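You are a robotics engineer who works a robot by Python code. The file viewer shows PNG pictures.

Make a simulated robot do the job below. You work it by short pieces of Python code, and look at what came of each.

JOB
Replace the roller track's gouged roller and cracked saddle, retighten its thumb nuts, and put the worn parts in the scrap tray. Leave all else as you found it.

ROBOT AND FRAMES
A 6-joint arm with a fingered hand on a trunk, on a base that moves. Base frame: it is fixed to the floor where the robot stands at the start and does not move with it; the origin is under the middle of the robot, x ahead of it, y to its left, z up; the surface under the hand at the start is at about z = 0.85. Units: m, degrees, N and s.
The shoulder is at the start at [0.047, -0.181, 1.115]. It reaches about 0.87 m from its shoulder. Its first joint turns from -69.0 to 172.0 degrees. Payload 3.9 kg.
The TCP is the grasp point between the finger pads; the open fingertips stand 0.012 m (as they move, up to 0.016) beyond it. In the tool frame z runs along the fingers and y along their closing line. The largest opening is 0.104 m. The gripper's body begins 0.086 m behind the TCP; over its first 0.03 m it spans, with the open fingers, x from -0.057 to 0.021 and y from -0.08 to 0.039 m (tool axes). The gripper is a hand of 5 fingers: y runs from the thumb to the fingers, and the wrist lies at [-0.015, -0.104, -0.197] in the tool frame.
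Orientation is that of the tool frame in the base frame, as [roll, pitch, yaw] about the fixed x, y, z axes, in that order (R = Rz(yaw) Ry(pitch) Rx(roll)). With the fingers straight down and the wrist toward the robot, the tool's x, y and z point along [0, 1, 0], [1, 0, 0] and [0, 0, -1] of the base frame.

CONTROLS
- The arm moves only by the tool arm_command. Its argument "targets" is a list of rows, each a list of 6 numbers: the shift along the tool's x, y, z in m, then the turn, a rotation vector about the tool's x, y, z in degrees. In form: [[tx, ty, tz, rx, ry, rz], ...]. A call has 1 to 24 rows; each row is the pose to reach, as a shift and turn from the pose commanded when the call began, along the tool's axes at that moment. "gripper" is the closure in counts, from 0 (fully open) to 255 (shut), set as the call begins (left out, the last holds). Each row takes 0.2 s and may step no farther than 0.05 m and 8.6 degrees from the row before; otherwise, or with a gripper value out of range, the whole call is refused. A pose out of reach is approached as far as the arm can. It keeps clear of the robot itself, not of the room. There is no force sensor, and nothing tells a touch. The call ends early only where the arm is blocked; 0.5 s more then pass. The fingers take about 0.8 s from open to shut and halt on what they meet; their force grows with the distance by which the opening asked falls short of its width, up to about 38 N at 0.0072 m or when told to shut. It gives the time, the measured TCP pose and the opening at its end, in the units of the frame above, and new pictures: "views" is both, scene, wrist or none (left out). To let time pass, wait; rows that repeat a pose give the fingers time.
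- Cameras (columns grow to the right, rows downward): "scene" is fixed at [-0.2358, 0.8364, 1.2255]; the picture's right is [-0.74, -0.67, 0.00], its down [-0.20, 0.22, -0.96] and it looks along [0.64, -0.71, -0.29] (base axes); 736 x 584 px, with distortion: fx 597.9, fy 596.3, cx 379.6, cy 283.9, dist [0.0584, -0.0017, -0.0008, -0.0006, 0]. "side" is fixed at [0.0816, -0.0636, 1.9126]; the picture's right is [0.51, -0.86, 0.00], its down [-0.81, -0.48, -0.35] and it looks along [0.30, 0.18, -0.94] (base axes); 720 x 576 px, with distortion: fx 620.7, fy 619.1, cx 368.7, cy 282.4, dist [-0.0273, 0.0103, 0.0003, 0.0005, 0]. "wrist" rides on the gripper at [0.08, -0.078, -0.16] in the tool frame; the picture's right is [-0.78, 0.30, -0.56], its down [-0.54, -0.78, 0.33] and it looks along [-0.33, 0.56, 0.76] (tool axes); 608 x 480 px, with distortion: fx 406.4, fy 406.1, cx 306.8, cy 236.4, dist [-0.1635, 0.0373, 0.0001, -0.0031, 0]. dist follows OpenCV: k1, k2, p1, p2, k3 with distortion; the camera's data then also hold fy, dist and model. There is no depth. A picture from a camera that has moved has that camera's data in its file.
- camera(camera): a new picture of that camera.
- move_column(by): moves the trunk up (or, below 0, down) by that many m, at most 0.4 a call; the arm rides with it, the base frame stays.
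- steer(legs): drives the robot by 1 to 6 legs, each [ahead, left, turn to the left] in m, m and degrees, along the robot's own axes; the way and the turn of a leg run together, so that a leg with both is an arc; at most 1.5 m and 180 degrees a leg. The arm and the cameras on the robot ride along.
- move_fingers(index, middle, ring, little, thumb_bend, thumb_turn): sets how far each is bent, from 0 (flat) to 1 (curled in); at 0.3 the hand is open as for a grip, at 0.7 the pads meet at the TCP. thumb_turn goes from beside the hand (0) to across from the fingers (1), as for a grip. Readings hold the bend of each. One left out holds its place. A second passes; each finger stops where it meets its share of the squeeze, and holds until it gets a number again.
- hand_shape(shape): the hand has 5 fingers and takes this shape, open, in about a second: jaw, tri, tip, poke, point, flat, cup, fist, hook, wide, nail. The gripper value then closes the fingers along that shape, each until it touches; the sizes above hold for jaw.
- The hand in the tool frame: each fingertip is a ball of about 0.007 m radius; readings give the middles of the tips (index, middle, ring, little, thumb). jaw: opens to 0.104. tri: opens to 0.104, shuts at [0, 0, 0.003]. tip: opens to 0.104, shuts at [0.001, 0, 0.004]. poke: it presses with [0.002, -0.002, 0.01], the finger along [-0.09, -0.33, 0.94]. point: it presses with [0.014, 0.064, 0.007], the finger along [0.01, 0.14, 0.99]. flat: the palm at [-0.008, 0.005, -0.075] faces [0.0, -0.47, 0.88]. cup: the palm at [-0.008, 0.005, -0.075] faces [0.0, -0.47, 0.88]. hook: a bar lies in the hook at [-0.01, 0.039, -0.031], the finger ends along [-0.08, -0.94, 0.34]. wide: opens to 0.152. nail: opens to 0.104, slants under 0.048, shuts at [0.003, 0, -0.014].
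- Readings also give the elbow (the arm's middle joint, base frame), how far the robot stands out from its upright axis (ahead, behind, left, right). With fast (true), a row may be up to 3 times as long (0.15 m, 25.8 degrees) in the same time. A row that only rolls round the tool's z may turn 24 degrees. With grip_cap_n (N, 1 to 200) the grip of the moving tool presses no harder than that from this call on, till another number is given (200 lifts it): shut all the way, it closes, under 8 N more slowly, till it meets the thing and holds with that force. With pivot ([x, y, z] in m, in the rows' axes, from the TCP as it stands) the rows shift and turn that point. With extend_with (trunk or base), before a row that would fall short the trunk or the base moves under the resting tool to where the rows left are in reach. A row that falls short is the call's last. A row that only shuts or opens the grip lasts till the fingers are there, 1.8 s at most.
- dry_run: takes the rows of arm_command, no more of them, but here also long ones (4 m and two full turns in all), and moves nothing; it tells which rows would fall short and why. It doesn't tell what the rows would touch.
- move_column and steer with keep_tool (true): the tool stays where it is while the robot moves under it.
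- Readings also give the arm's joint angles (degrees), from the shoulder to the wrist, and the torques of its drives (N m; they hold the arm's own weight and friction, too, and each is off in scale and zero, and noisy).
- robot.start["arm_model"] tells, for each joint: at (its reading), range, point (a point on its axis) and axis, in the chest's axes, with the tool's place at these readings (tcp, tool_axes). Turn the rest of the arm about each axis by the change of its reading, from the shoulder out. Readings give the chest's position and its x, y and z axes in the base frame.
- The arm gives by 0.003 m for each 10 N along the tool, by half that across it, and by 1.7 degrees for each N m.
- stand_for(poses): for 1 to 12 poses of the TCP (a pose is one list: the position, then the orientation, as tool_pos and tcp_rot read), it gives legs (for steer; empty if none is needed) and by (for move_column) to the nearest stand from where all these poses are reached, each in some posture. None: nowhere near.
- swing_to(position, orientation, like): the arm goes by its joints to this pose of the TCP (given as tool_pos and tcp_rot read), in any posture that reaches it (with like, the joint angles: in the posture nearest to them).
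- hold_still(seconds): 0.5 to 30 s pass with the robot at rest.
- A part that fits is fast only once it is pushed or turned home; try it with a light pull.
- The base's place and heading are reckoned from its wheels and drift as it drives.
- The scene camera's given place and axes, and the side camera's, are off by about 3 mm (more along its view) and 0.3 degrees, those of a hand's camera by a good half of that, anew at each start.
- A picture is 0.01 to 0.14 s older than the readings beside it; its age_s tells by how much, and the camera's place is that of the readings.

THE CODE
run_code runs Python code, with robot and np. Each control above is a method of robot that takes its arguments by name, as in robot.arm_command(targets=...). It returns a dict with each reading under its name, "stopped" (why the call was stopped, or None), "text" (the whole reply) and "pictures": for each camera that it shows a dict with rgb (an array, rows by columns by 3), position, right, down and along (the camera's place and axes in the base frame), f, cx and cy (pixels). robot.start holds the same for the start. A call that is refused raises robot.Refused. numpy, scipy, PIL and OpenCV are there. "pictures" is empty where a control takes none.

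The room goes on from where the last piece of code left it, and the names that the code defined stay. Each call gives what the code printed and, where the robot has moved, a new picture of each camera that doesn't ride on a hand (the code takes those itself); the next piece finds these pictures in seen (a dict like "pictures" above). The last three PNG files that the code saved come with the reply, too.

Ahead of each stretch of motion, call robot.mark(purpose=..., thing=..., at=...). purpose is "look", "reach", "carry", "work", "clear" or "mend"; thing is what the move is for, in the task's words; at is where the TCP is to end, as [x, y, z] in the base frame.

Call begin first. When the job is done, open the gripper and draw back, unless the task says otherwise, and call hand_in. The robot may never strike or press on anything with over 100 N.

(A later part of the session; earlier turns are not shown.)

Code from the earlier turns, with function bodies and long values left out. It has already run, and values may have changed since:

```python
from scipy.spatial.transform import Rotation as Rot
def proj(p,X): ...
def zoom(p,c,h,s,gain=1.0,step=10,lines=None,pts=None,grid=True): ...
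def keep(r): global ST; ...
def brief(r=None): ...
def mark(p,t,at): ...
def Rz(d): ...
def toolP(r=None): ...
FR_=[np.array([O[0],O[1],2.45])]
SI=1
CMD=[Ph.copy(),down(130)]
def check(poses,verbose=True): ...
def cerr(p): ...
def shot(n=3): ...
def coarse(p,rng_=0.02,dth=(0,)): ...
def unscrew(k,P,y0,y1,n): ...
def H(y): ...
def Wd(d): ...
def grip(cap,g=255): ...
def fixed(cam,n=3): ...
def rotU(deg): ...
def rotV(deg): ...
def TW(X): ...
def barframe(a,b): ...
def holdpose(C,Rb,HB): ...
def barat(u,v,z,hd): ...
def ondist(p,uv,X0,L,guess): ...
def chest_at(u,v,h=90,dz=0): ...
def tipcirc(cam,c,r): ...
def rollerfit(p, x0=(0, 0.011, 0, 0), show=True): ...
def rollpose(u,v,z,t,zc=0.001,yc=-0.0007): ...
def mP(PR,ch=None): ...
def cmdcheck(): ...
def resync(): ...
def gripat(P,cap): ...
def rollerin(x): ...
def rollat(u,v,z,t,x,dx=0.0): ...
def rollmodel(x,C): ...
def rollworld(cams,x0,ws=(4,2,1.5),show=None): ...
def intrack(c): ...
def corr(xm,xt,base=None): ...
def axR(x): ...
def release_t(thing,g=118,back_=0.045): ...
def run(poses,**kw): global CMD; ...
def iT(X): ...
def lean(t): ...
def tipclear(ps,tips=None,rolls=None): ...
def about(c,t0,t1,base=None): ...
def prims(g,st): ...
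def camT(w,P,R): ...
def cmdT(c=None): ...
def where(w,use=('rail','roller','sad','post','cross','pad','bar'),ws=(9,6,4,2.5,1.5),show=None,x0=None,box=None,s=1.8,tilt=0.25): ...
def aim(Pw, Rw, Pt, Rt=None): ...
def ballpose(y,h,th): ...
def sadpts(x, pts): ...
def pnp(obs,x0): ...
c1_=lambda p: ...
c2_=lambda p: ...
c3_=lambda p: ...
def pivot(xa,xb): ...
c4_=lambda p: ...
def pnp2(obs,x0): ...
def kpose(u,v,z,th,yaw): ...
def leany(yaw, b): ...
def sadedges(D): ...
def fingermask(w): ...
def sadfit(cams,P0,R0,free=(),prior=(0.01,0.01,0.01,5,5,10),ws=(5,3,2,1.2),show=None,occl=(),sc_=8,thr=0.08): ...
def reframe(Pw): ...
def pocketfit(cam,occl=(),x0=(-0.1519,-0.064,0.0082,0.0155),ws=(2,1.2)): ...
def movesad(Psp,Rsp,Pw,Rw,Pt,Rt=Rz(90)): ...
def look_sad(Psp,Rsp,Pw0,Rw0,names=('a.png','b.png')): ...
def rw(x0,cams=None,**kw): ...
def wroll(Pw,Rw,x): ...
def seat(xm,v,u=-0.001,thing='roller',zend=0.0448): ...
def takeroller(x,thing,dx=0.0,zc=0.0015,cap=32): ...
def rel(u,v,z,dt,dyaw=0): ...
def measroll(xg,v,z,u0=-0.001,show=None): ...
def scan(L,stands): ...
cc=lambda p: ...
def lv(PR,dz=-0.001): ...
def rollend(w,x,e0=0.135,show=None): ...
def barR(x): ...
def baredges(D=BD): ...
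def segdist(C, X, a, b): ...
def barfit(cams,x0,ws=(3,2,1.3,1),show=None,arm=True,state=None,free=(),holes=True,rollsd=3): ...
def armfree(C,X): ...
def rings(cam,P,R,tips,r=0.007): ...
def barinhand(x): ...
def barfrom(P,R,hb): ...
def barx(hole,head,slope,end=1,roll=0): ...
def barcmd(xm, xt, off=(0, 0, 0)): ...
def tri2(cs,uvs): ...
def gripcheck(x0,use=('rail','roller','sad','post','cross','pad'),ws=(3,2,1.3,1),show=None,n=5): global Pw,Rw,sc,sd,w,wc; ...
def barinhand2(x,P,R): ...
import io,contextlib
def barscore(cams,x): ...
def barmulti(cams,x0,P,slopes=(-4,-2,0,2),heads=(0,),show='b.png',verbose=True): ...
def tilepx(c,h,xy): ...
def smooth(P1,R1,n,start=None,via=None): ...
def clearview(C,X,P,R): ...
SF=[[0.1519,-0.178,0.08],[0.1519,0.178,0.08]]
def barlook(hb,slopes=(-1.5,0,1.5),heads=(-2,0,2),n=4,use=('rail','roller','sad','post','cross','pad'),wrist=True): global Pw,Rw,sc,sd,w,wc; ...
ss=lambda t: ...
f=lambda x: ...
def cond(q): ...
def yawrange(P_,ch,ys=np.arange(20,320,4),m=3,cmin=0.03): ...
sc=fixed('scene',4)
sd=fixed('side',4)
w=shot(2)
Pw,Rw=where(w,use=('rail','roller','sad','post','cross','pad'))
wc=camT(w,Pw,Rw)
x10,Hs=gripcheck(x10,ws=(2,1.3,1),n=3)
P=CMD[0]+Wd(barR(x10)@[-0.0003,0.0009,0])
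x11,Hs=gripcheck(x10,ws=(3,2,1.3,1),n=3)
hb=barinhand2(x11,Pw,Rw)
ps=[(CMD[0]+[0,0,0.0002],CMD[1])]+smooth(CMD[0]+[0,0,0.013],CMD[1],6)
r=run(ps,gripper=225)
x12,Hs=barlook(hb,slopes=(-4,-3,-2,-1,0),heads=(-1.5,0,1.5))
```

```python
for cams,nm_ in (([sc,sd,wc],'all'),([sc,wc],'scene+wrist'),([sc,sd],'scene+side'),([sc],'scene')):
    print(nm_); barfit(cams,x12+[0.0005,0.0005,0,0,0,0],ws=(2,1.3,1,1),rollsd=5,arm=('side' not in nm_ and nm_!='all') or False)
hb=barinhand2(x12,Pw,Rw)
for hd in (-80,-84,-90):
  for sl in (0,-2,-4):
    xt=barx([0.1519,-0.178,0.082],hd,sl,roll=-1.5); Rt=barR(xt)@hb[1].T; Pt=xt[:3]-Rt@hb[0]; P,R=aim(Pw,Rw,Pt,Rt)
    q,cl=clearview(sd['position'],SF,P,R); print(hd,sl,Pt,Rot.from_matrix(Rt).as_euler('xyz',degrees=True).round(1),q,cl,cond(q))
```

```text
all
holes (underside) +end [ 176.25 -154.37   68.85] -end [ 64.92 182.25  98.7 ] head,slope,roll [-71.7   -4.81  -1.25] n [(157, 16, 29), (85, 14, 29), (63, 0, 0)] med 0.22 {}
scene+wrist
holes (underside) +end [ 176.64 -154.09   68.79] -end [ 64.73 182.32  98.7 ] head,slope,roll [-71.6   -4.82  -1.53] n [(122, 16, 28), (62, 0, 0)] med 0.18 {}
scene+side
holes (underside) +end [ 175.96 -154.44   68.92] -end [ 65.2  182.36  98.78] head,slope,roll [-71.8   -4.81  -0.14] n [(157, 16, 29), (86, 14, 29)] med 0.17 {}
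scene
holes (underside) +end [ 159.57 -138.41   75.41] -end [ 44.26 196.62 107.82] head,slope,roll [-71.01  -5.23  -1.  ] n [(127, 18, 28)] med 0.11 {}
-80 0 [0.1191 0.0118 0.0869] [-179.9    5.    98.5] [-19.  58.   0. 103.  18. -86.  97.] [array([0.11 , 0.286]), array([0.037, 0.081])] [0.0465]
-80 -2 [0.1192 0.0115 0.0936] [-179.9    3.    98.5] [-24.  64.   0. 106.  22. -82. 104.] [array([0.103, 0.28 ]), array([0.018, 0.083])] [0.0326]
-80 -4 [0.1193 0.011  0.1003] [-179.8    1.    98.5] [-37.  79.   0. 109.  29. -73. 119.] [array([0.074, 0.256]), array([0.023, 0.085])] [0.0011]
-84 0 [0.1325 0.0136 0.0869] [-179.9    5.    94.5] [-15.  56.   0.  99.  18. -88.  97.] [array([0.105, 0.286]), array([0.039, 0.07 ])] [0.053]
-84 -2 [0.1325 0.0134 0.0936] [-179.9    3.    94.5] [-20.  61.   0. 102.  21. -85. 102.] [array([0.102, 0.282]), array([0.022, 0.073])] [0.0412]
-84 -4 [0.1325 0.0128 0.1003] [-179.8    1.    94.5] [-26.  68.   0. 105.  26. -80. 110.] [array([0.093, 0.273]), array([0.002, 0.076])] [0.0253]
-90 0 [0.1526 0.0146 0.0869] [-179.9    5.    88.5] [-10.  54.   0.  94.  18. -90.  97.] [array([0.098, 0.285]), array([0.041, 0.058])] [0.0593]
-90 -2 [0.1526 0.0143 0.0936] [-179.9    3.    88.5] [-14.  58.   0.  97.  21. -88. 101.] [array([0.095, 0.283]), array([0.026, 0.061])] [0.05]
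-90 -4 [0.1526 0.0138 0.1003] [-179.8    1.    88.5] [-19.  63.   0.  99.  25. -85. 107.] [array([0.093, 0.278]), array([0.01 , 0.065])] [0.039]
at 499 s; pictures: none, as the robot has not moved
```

```python
mj=lambda t:(lambda t:t**3*(10-15*t+6*t*t))(np.clip(t,0,1))
def barpath(xa,xb,hb,n,lead=1.0,Pw_=None,Rw_=None,lag=0.0):
    # bar from pose xa to xb; height and slope are done by the fraction 'lead' of the time (or begin at 'lag')
    out=[]; xs=[]
    for t in np.arange(1,n+1)/n:
        s=np.full(6,mj(t)); s[[2,4]]=mj((t-lag)/(lead-lag)); x=xa+(xb-xa)*s
        Rt=barR(x)@hb[1].T; Pt=x[:3]-Rt@hb[0]; out.append(aim(Pw,Rw,Pt,Rt)); xs.append(x)
    return out,xs
xt=barx([0.1519,-0.178,0.0855],-90,-0.8,roll=-1.5)
ps,xs=barpath(x12,xt,hb,14,lead=0.6)
for x in xs[::2]: print((x[:3]+barR(x)@[0.195,-0.0102,-0.007]).round(4),(x[:3]+barR(x)@[-0.178,0,-0.007]).round(4))
assert check(ps)>0
r=run(ps); brief(r); print(np.array(ST['fingertips'])[[0,1,4]]*1e3)
x13,Hs=barlook(hb,slopes=(-3,-2,-1,0,1),heads=(-1.5,0,1.5))
print(barinhand2(x13,Pw,Rw))
```

```text
[ 0.1722 -0.1734  0.0679] [0.0649 0.1826 0.0987]
[ 0.1704 -0.1757  0.0721] [0.0705 0.183  0.0967]
[ 0.1652 -0.1811  0.0797] [0.0857 0.1833 0.0932]
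[ 0.1574 -0.1872  0.0849] [0.1079 0.1826 0.0908]
[ 0.1495 -0.1919  0.0855] [0.1302 0.1807 0.0905]
[ 0.1439 -0.1943  0.0855] [0.1458 0.1788 0.0905]
[ 0.1418 -0.1951  0.0855] [0.1516 0.1779 0.0905]
rows 14 min margin 25.7 at 13 max dq 3.0 lowest elbow [-0.0009 -0.298   1.1672]
t 502.5 stop None pos [0.5008, 0.285, 0.9419] rot [179.7, 3.6, 92.0] w 0.0148 
  q [-12.6, 57.0, 0.0, 96.5, 19.2, -89.9, 98.8] tq [5.3, 10.03, -0.47, 3.64, -1.18, -0.24, 0.22] base [-0.0941, -0.0556, 93.3] chest [-0.0853, -0.0885, 1.3508]
[[  9.6  14.7   3.7]
 [ -7.9  13.8   2.3]
 [  1.1 -16.1   2.8]]
tool in track mm [153.3  15.   91.8] minus command [1.4 4.8 0.6] rot-cmd [-0.81 -0.37  0.4 ] minus reading [ 1.7  4.2 -0.1] n 138 med 0.39
holes (underside) +end [ 147.14 -177.84   85.94] -end [157.05 177.82  87.64] head,slope,roll [-91.6   -0.27  -0.2 ] n [(145, 21, 30), (0, 0, 0), (66, 0, 0)] med 0.21 {}
score [160, 0, 62] tips in bar frame [[-24.3, 15.5, -6.4], [-7.0, 14.6, -3.7], [-15.9, -15.3, -5.1]] width 0.0148
(array([-0.0151, -0.0008, -0.001 ]), array([[-0.9973, -0.0004, -0.0736],
       [-0.0009,  1.    ,  0.0074],
       [ 0.0736,  0.0075, -0.9973]]))
at 502 s; pictures: scene, side, b.png, w.png
```

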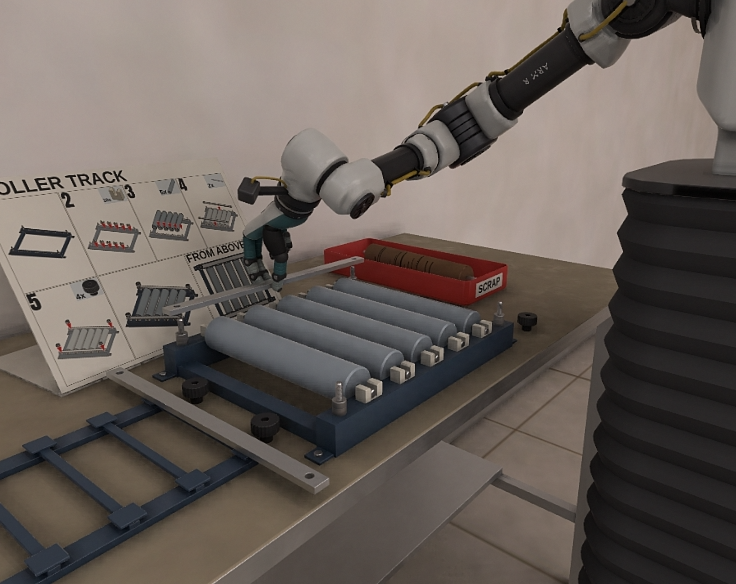

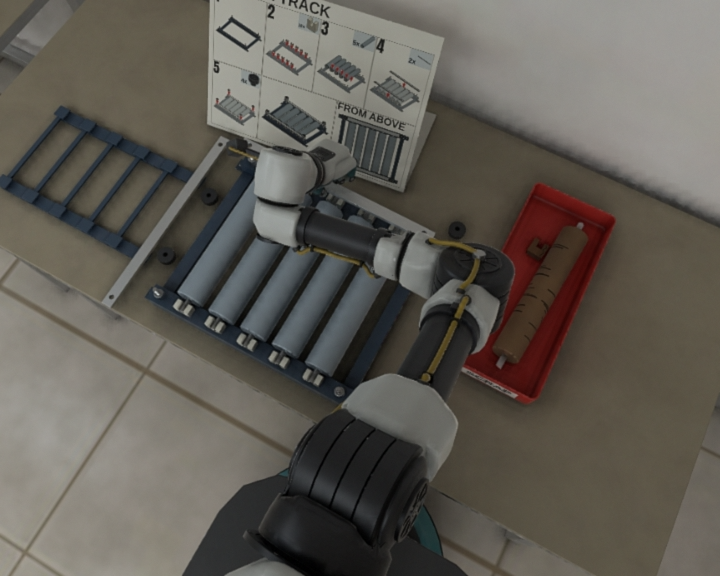

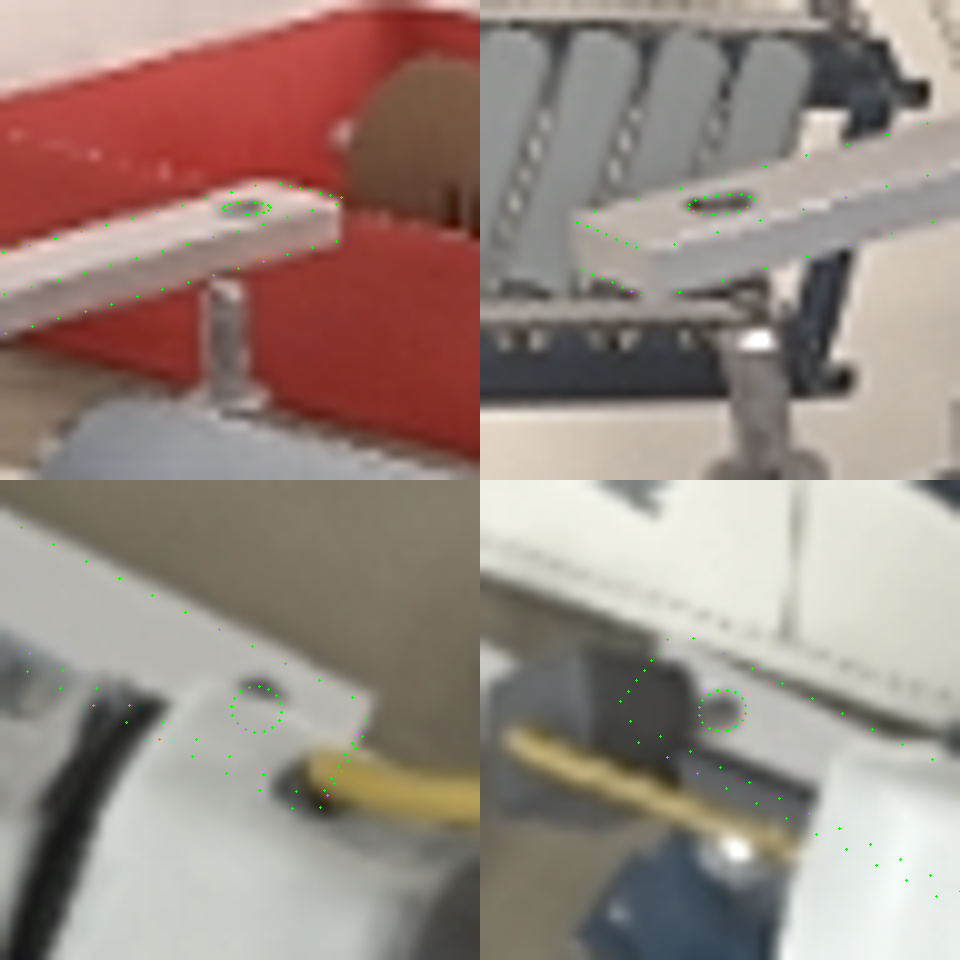

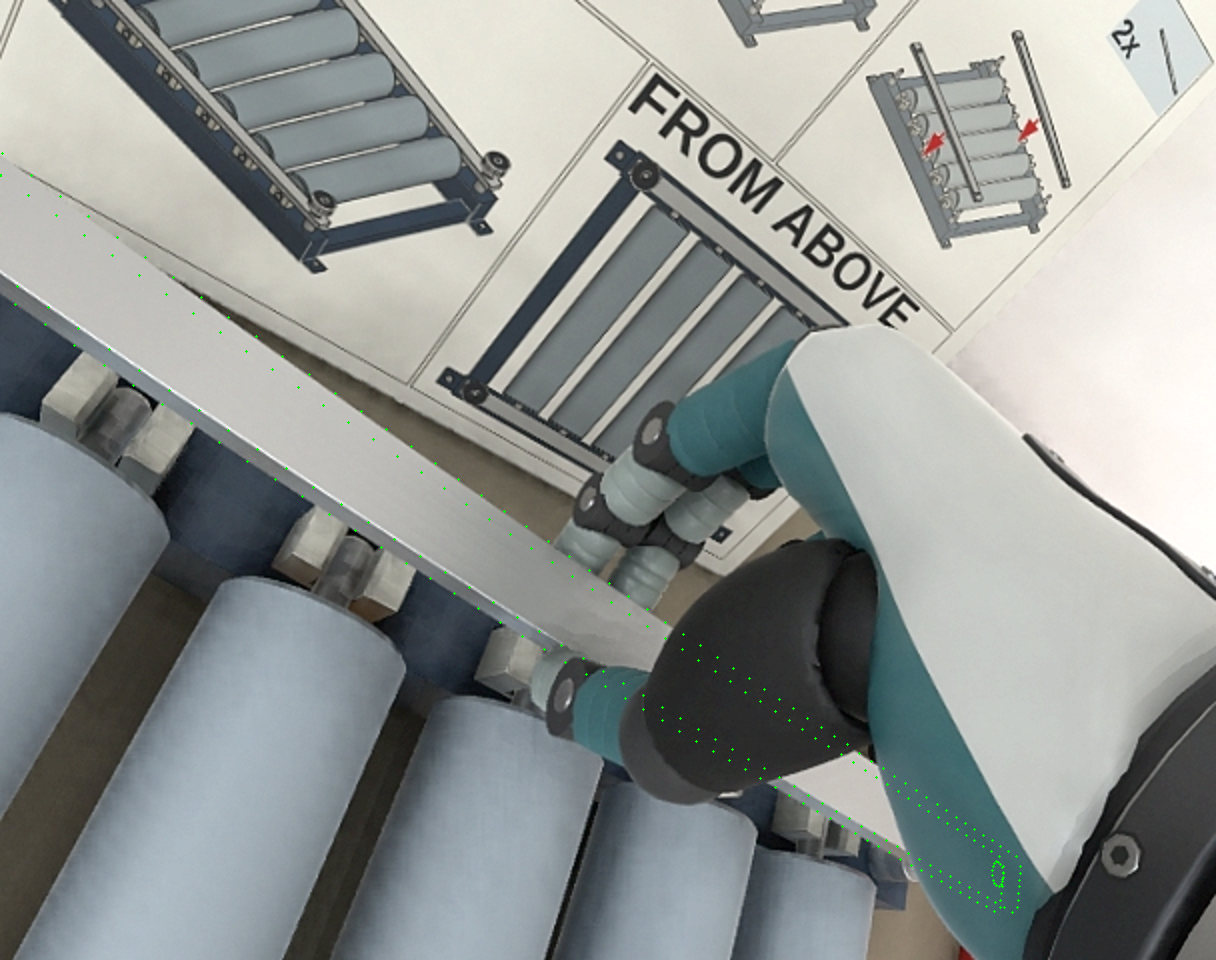

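```python
def quick(x0,n=2,show=None):
    global sc,sd,w,wc,Pw,Rw
    sc=fixed('scene',n); sd=fixed('side',n); w=shot(1)
    with contextlib.redirect_stdout(io.StringIO()): Pw,Rw=where(w,use=('rail','roller','sad','post','cross','pad'))
    wc=camT(w,Pw,Rw); wc['mask']=w['mask']
    x,Hs=barmulti([sc,sd,wc],x0,Pw,(0,),(-1.2,0,1.2),verbose=False,show=show)
    tips=np.array([Pw+Rw@np.array(t) for t in ST['fingertips']])[[0,1,4]]
    print('  t',ST['clock'],'tool',(Pw*1e3).round(1),'score',barscore([sc,sd,wc],x),'tips',((tips-x[:3])@barR(x)*1e3).round(1).tolist())
    return x,Hs
for i in range(2):
    r=keep(robot.hold_still(seconds=0.6)); x13,Hs=quick(x13,show='b.png')
print([robot.camera(camera=c)['pictures'][c].get('age_s') for c in ('scene','side','wrist')])
```

```text
holes (underside) +end [ 147.26 -177.49   85.41] -end [156.66 178.17  89.27] head,slope,roll [-91.51  -0.62   0.18] n [(148, 21, 32), (0, 0, 0), (66, 0, 0)] med 0.21 {}
  t 503.1 tool [153.   15.   92.6] score [172, 0, 62] tips [[-24.0, 15.4, -6.3], [-6.7, 14.5, -3.5], [-15.7, -15.4, -4.8]]
holes (underside) +end [ 147.2  -177.55   86.12] -end [156.42 178.12  88.72] head,slope,roll [-91.49  -0.42   0.16] n [(149, 21, 30), (0, 0, 0), (65, 0, 0)] med 0.19 {}
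  t 503.7 tool [153.   15.   92.5] score [178, 0, 59] tips [[-24.1, 15.5, -6.4], [-6.7, 14.6, -3.7], [-15.7, -15.3, -5.0]]
[0.046, 0.097, 0.044]
at 504 s; pictures: scene, side, b.png
```

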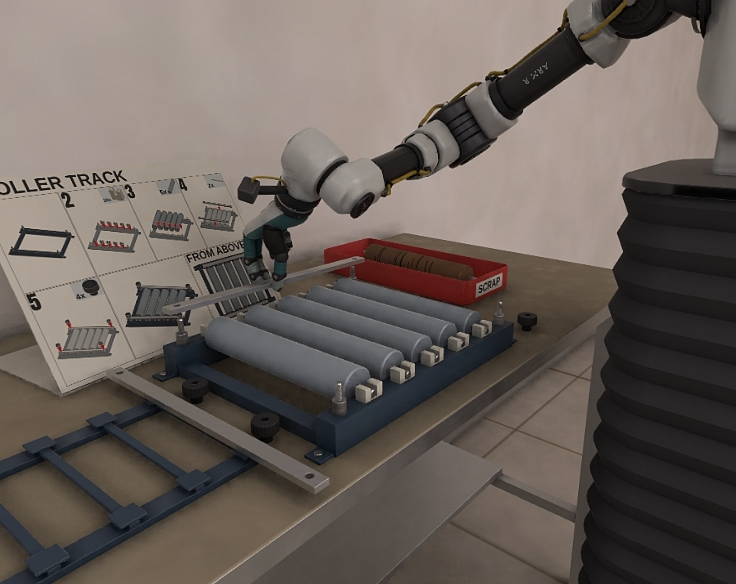

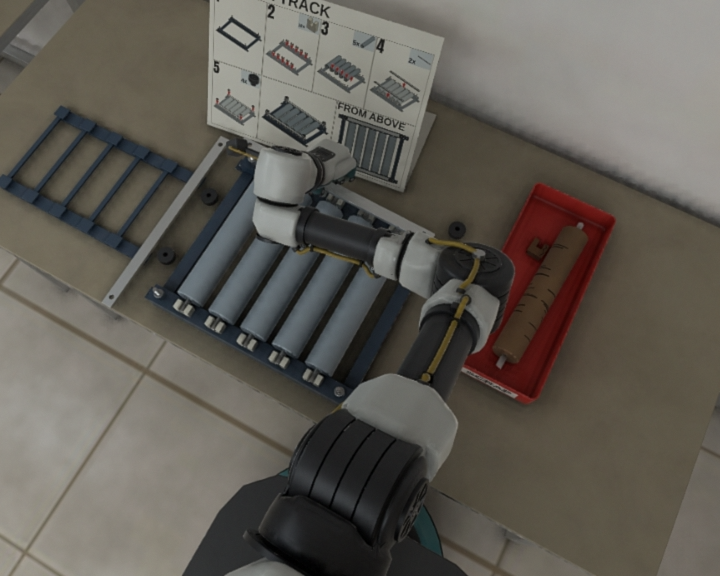

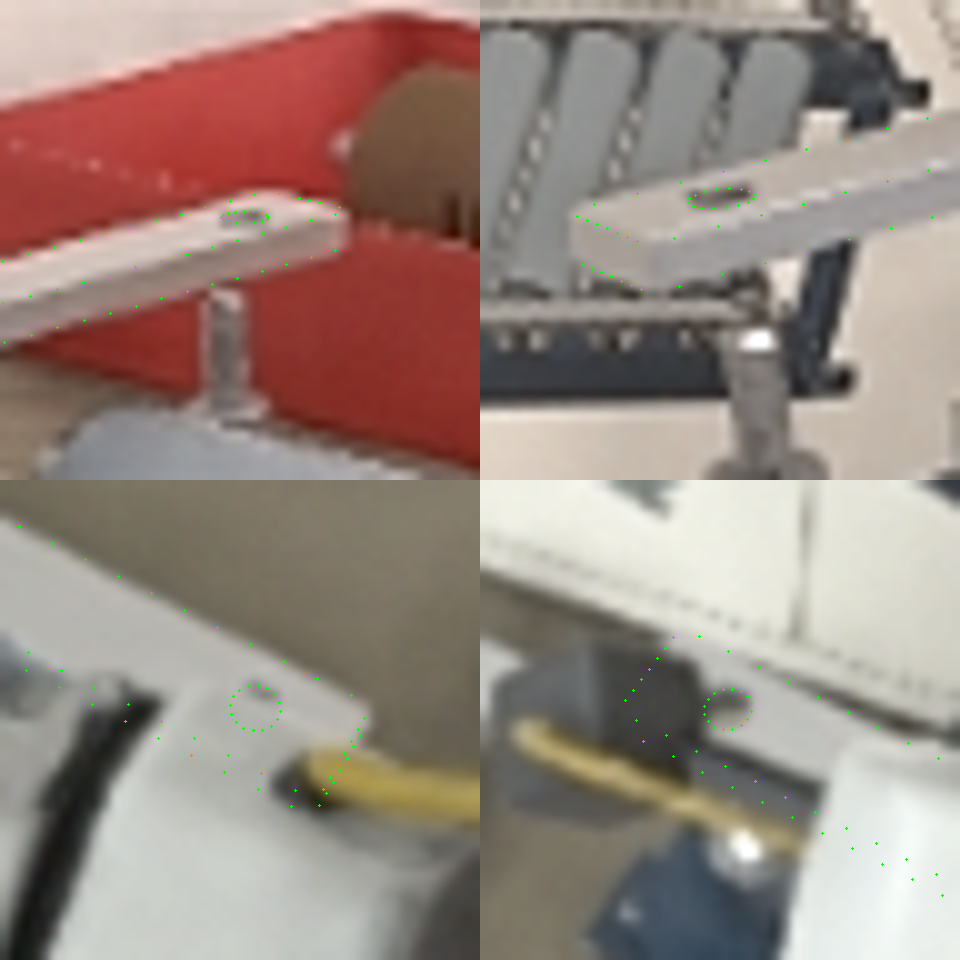

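```python
def barmove(xa,xb,n,tail=1,**kw):
    hb=barinhand2(xa,Pw,Rw); ps,xs=barpath(xa,xb,hb,n,**kw); ps+= [(ps[-1][0]+[0,0,1e-4*(-1)**i],ps[-1][1]) for i in range(tail)]
    assert check(ps,False)>0; return run(ps)
xt=barx([0.1519,-0.178,0.079],-90,-1.0,roll=np.degrees(x13[5]))
r=barmove(x13,xt,7)
x14,Hs=quick(xt,n=4,show='b.png')
```

```text
holes (underside) +end [ 152.46 -179.89   79.31] -end [154.61 175.88  83.42] head,slope,roll [-90.35  -0.66  -0.16] n [(146, 17, 32), (0, 0, 0), (66, 0, 0)] med 0.19 {}
  t 505.7 tool [154.1  13.1  87.3] score [172, 0, 65] tips [[-24.4, 15.2, -5.6], [-7.1, 14.3, -2.9], [-16.0, -15.6, -4.2]]
at 506 s; pictures: scene, side, b.png
```

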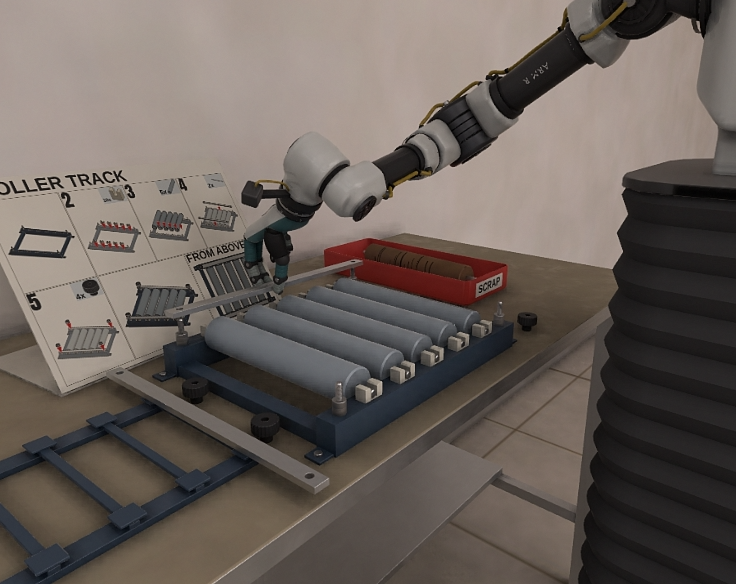

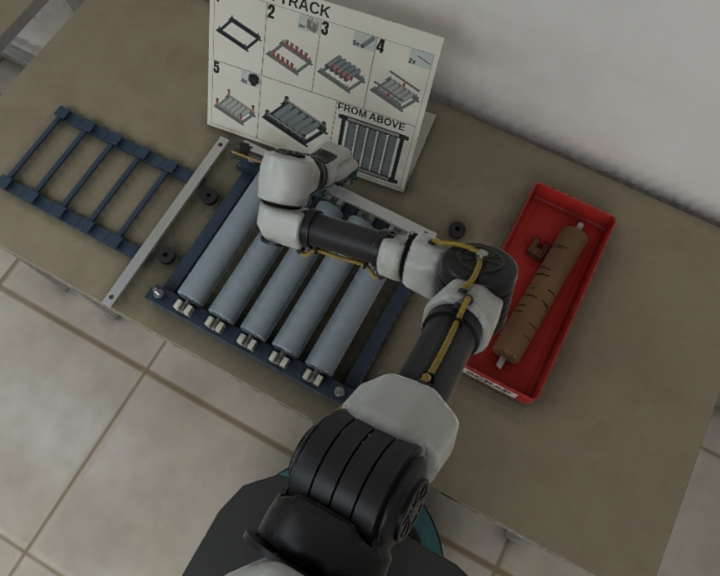

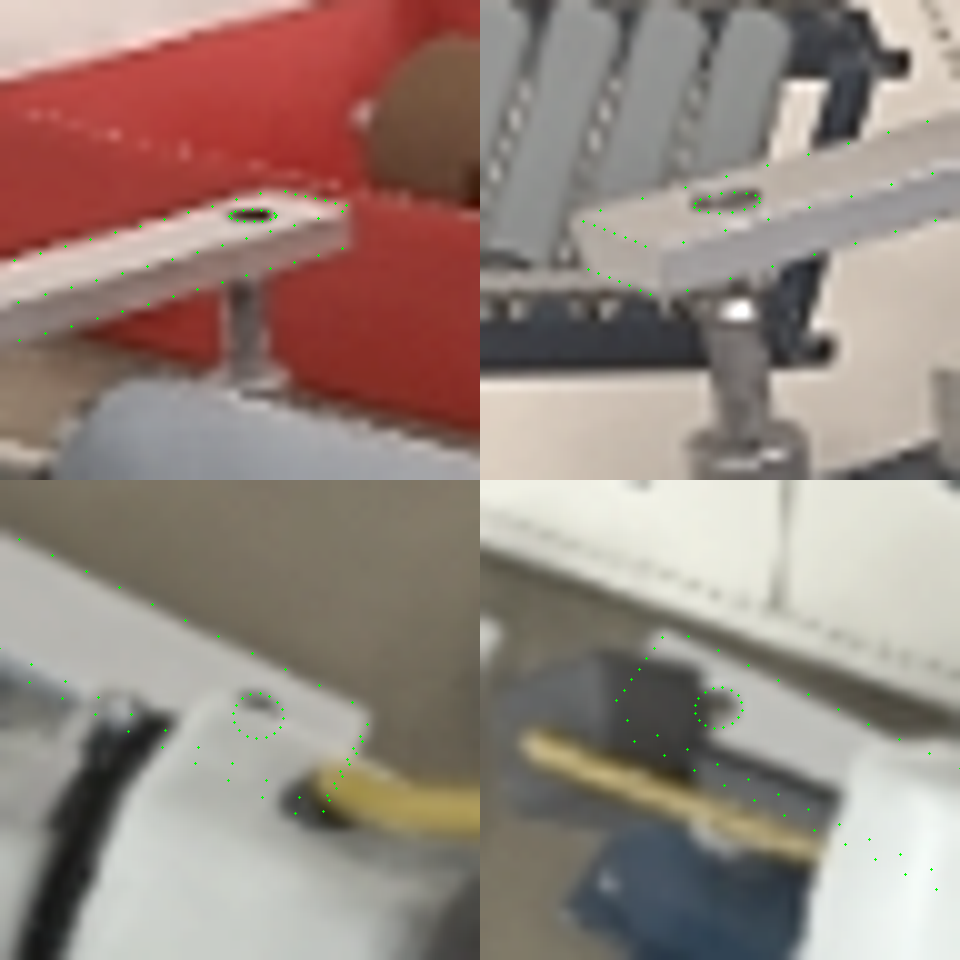

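```python
xt=barx([0.1520,-0.1783,0.077],-90.05,-0.8,roll=np.degrees(x14[5]))
r=barmove(x14,xt,4)
x15,Hs=quick(xt,n=4,show='b.png')
```

```text
holes (underside) +end [ 151.76 -177.54   74.49] -end [150.98 178.18  82.01] head,slope,roll [-89.87  -1.21  -0.32] n [(148, 21, 32), (0, 0, 0), (64, 0, 0)] med 0.2 {}
  t 506.8 tool [151.9  15.4  84.2] score [168, 0, 64] tips [[-24.5, 15.2, -5.7], [-7.1, 14.4, -2.9], [-16.0, -15.6, -4.4]]
at 507 s; pictures: scene, side, b.png
```

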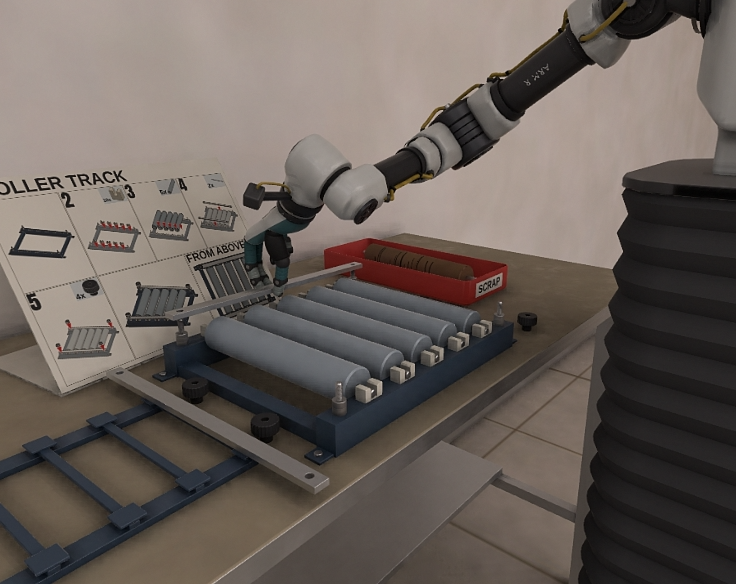

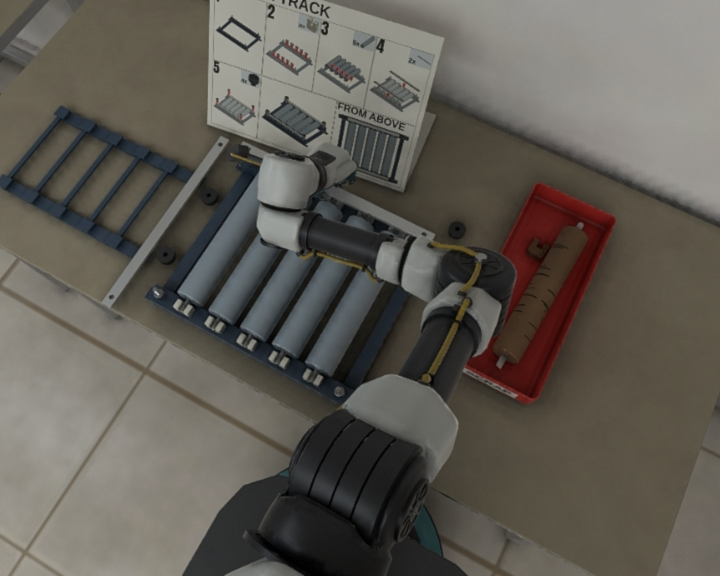

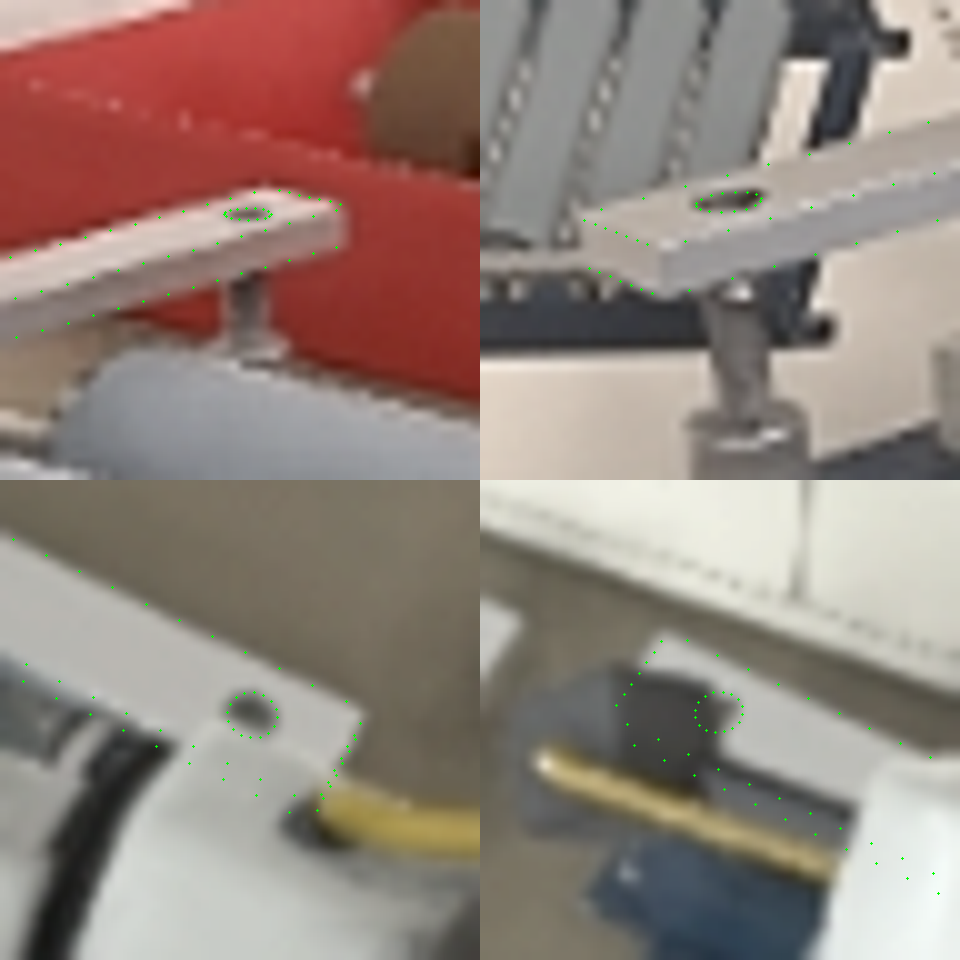

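```python
mark('work','far retaining bar',TW([0.152,0.015,0.078]))
xt=barx([0.1519,-0.1777,0.0700],-90.03,-1.2,roll=np.degrees(x15[5]))
r=barmove(x15,xt,4)
x16,Hs=quick(xt,n=4,show='b.png')
```

```text
holes (underside) +end [ 149.43 -171.84   70.47] -end [153.53 183.73  82.56] head,slope,roll [-90.66  -1.95   1.26] n [(145, 16, 13), (1, 0, 0), (32, 0, 0)] med 0.16 {}
  t 508.3 tool [155.1  14.5  81.9] score [152, 0, 29] tips [[-16.2, 17.1, -7.1], [-0.6, 17.3, -4.5], [-9.5, -12.5, -4.6]]
at 508 s; pictures: scene, side, b.png
```

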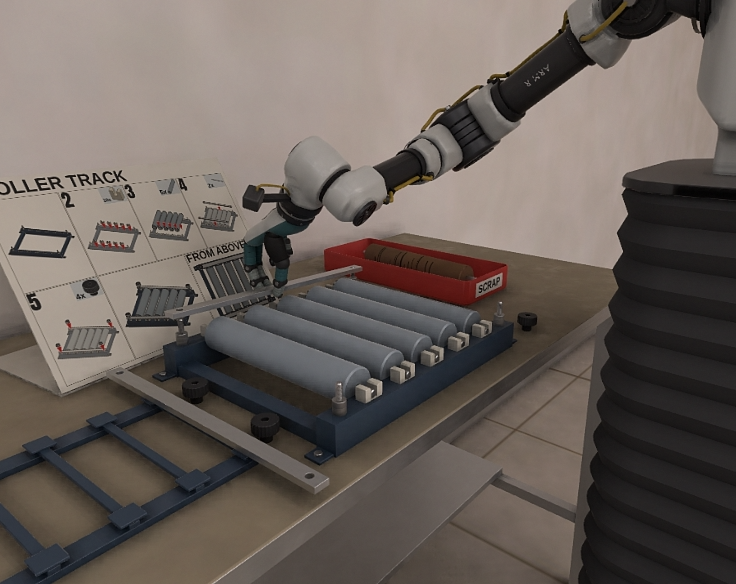

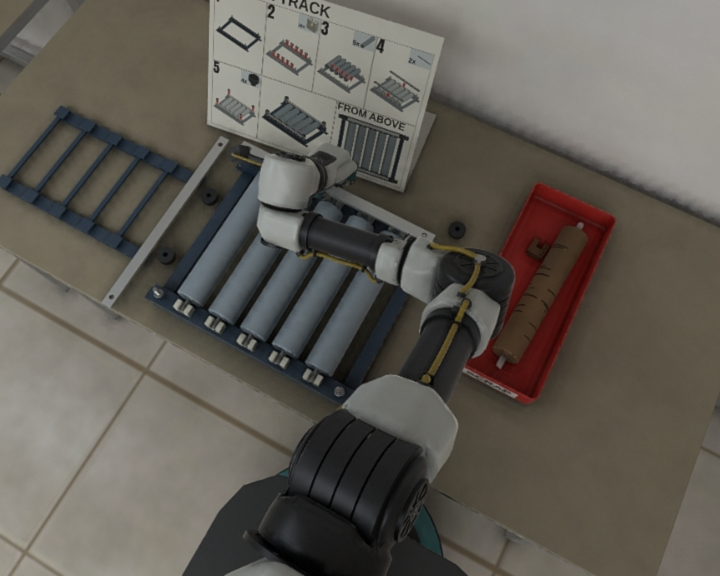

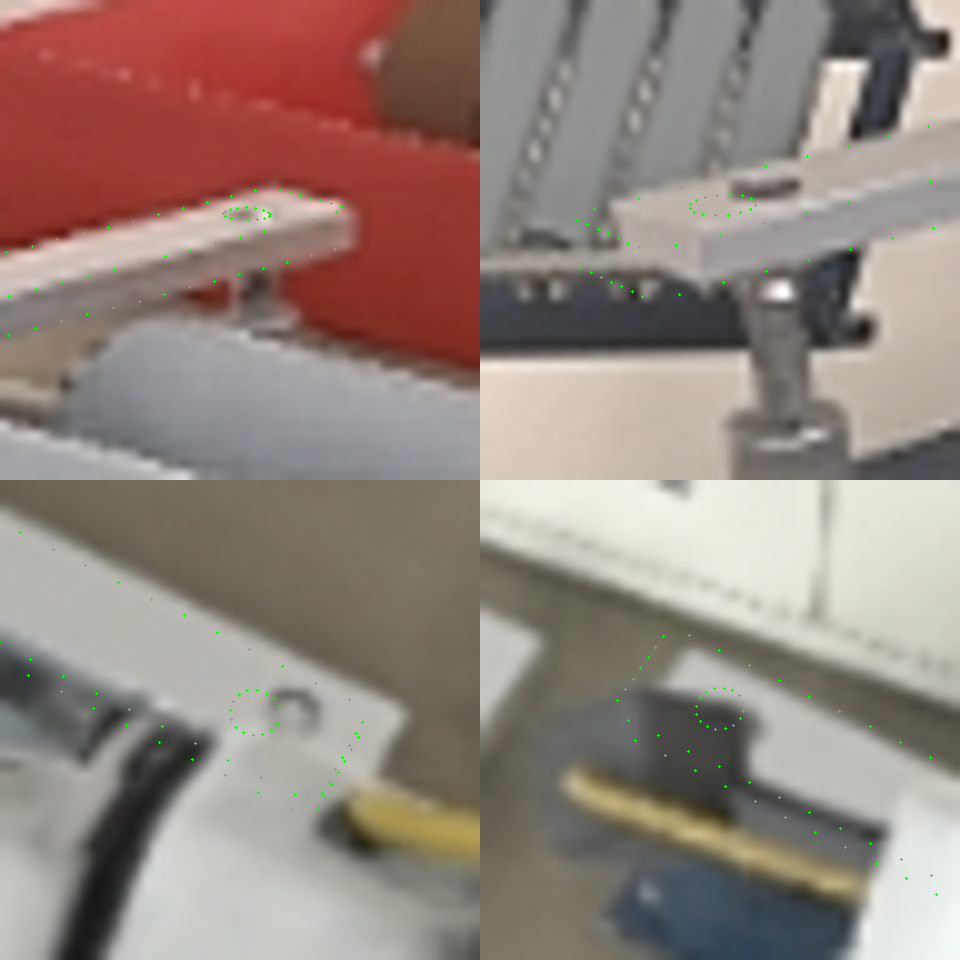

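```python
x16,Hs=barfit([sc,sd,wc],barx([0.1519,-0.178,0.069],-90.1,-2.2),ws=(2,1.3,1),rollsd=5,show='b.png'); print(barscore([sc,sd,wc],x16))
_=barfit([sc,sd],barx([0.1519,-0.178,0.069],-90.1,-2.2),ws=(2,1.3,1),rollsd=5,arm=False)
tips=np.array([Pw+Rw@np.array(t) for t in ST['fingertips']])[[0,1,4]]; print(((tips-x16[:3])@barR(x16)*1e3).round(1).tolist(),tips,(Pw-cmdT()[0])*1e3, iT(toolP()))
zoom(sc,proj(sc,Pw),(60,45),10,1.5,grid=False,pts=list(tips)).save('a.png')
zoom(w,(304,240),(304,240),2,2,grid=False).save('w.png')
```

```text
holes (underside) +end [ 154.19 -177.9    68.27] -end [152.52 177.59  83.13] head,slope,roll [-89.73  -2.39   1.99] n [(146, 18, 22), (1, 1, 0), (28, 0, 0)] med 0.17 {}
[171, 2, 16]
holes (underside) +end [ 153.39 -177.51   68.51] -end [151.41 177.97  83.49] head,slope,roll [-89.68  -2.41   1.82] n [(164, 18, 21), (86, 18, 25)] med 0.16 {}
[[-22.1, 15.5, -6.8], [-6.5, 15.5, -4.1], [-15.9, -14.2, -3.9]] [[0.1688 0.0219 0.0773]
 [0.1687 0.0062 0.0794]
 [0.139  0.0155 0.079 ]] [4.2521 3.3909 2.0452] [0.1511 0.0121 0.0816]
at 508 s; pictures: b.png, a.png, w.png
```

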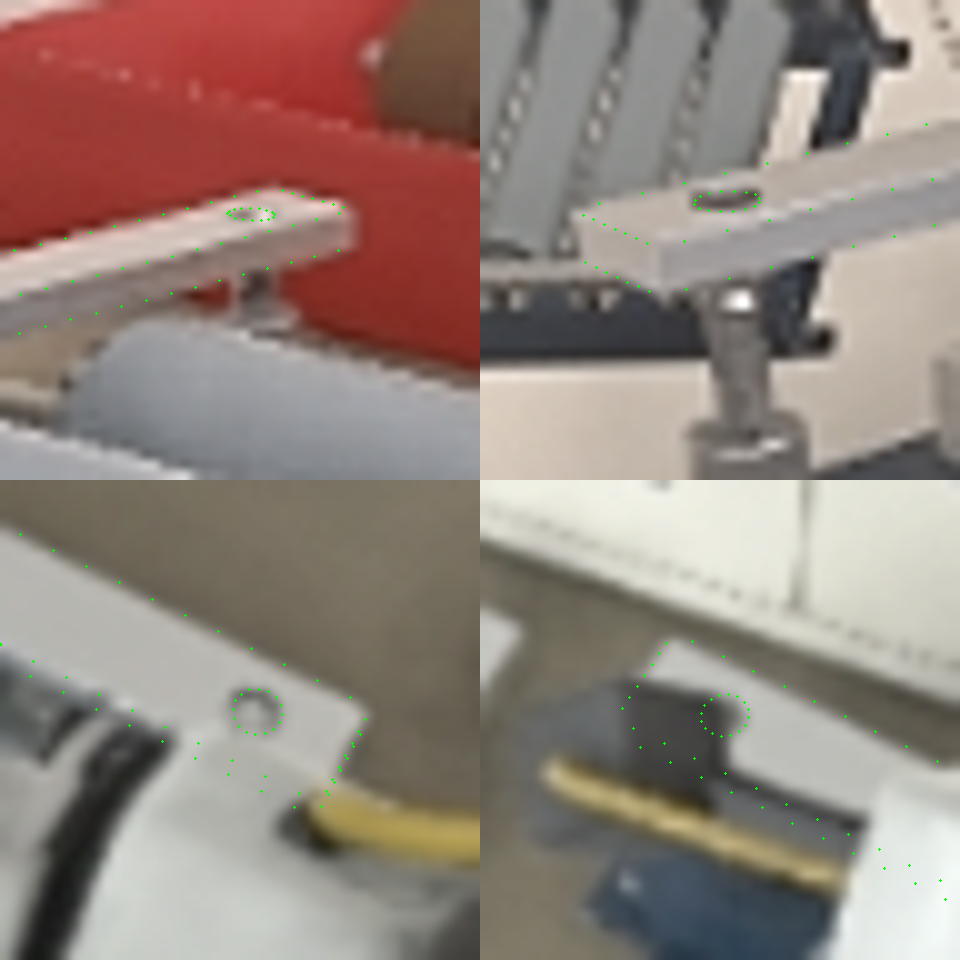

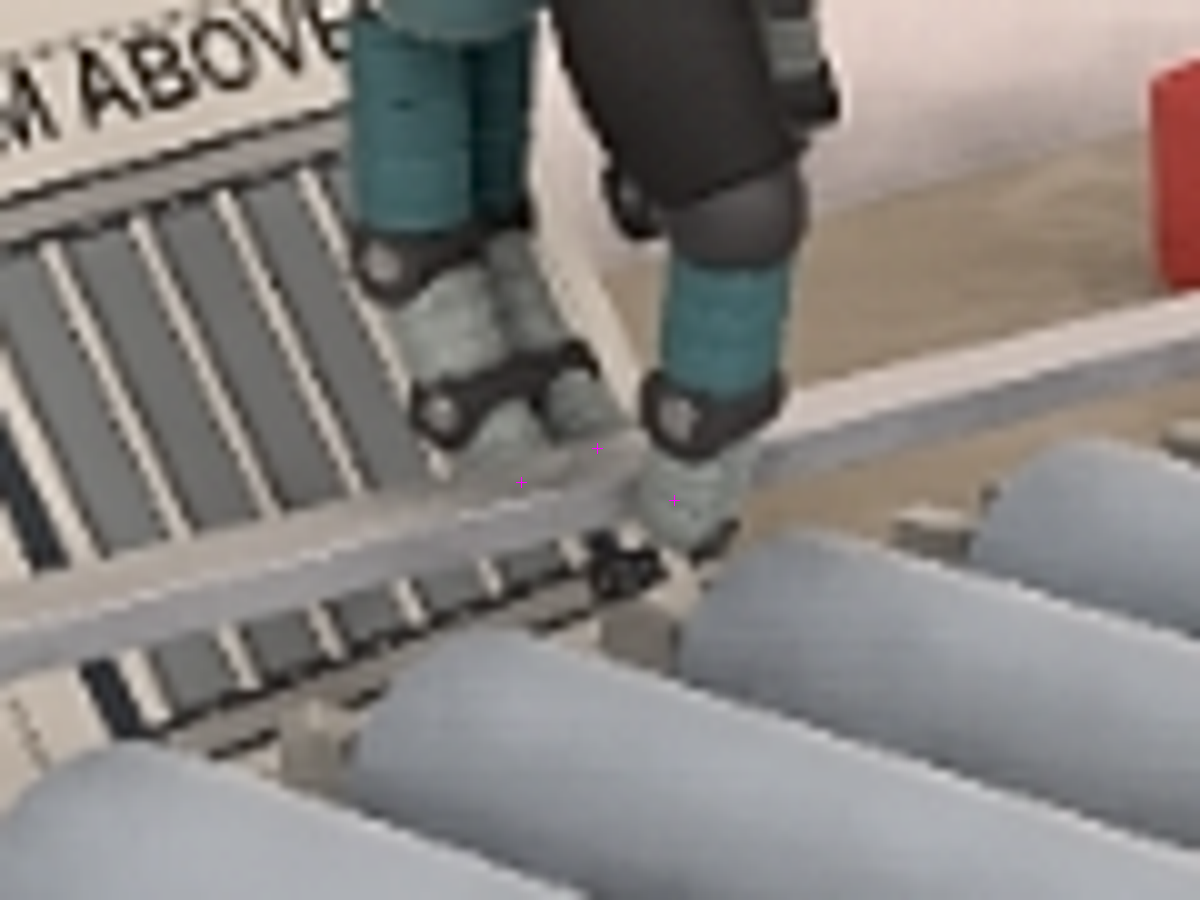

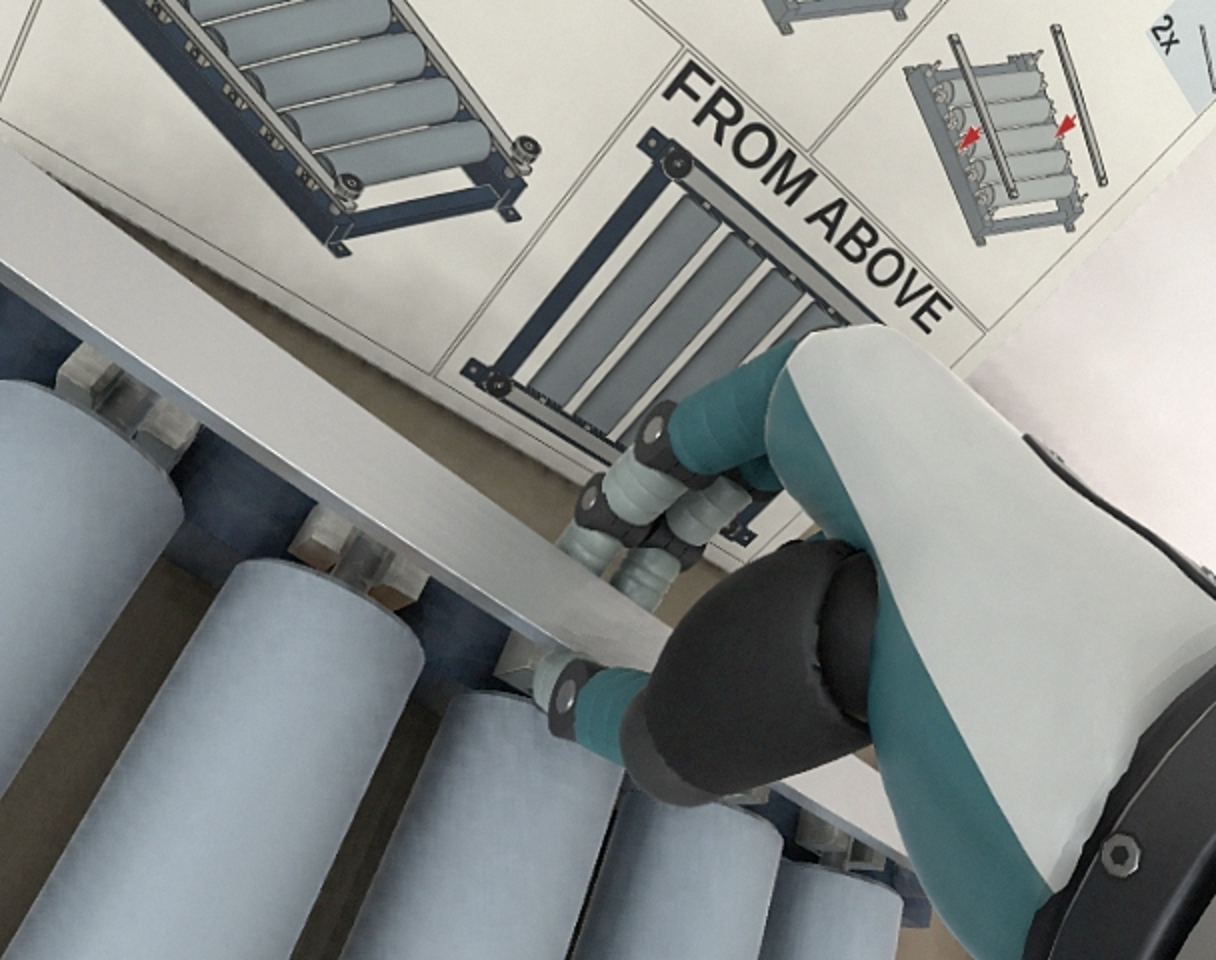

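```python
def tile(c,h,X):
    ctr=proj(c,h); return ((proj(c,np.array(X))-[int(ctr[0]-24),int(ctr[1]-24)]+0.5)*10).round()
print(tile(sc,Hs[1],[0.1519,0.178,0.0755])+[480,0],tile(sc,Hs[1],[0.1519,0.178,0.0902])+[480,0],tile(sc,Hs[0],[0.1519,-0.178,0.0755]))
def nudge(dP,dyaw=0,dtilt=0,n=4,axis=(1,0,0),**kw):
    # shift (track frame, mm), turn about z and about u (deg) at the TCP
    Q=Rz(FR_[SI][2]); dR=Q@Rz(dyaw)@Rot.from_rotvec(np.array(axis)*dtilt,degrees=True).as_matrix()@Q.T
    ps=smooth(CMD[0]+Wd(np.array(dP)*1e-3),dR@CMD[1],n); ps.append((ps[-1][0]+[0,0,1e-4],ps[-1][1])); assert check(ps,False)>0; return run(ps,**kw)
r=nudge([0,0,-2.6],dtilt=-1.2)
sc=fixed('scene',4); sd=fixed('side',4)
x17,Hs=barfit([sc,sd],barx([0.1525,-0.178,0.069],-90,-1.3),ws=(2,1.3,1),rollsd=5,arm=False,show='b.png'); print(iT(toolP()),ST['joint torques'])
```

```text
[735. 302.] [724. 203.] [259. 215.]
holes (underside) +end [ 152.53 -177.02   66.03] -end [152.81 178.49  80.32] head,slope,roll [-90.04  -2.3    1.95] n [(158, 19, 30), (92, 19, 27)] med 0.18 {}
[0.1517 0.011  0.0783] [4.94, 10.13, -0.54, 4.47, -1.27, 0.09, 0.2]
at 510 s; pictures: scene, side, b.png
```

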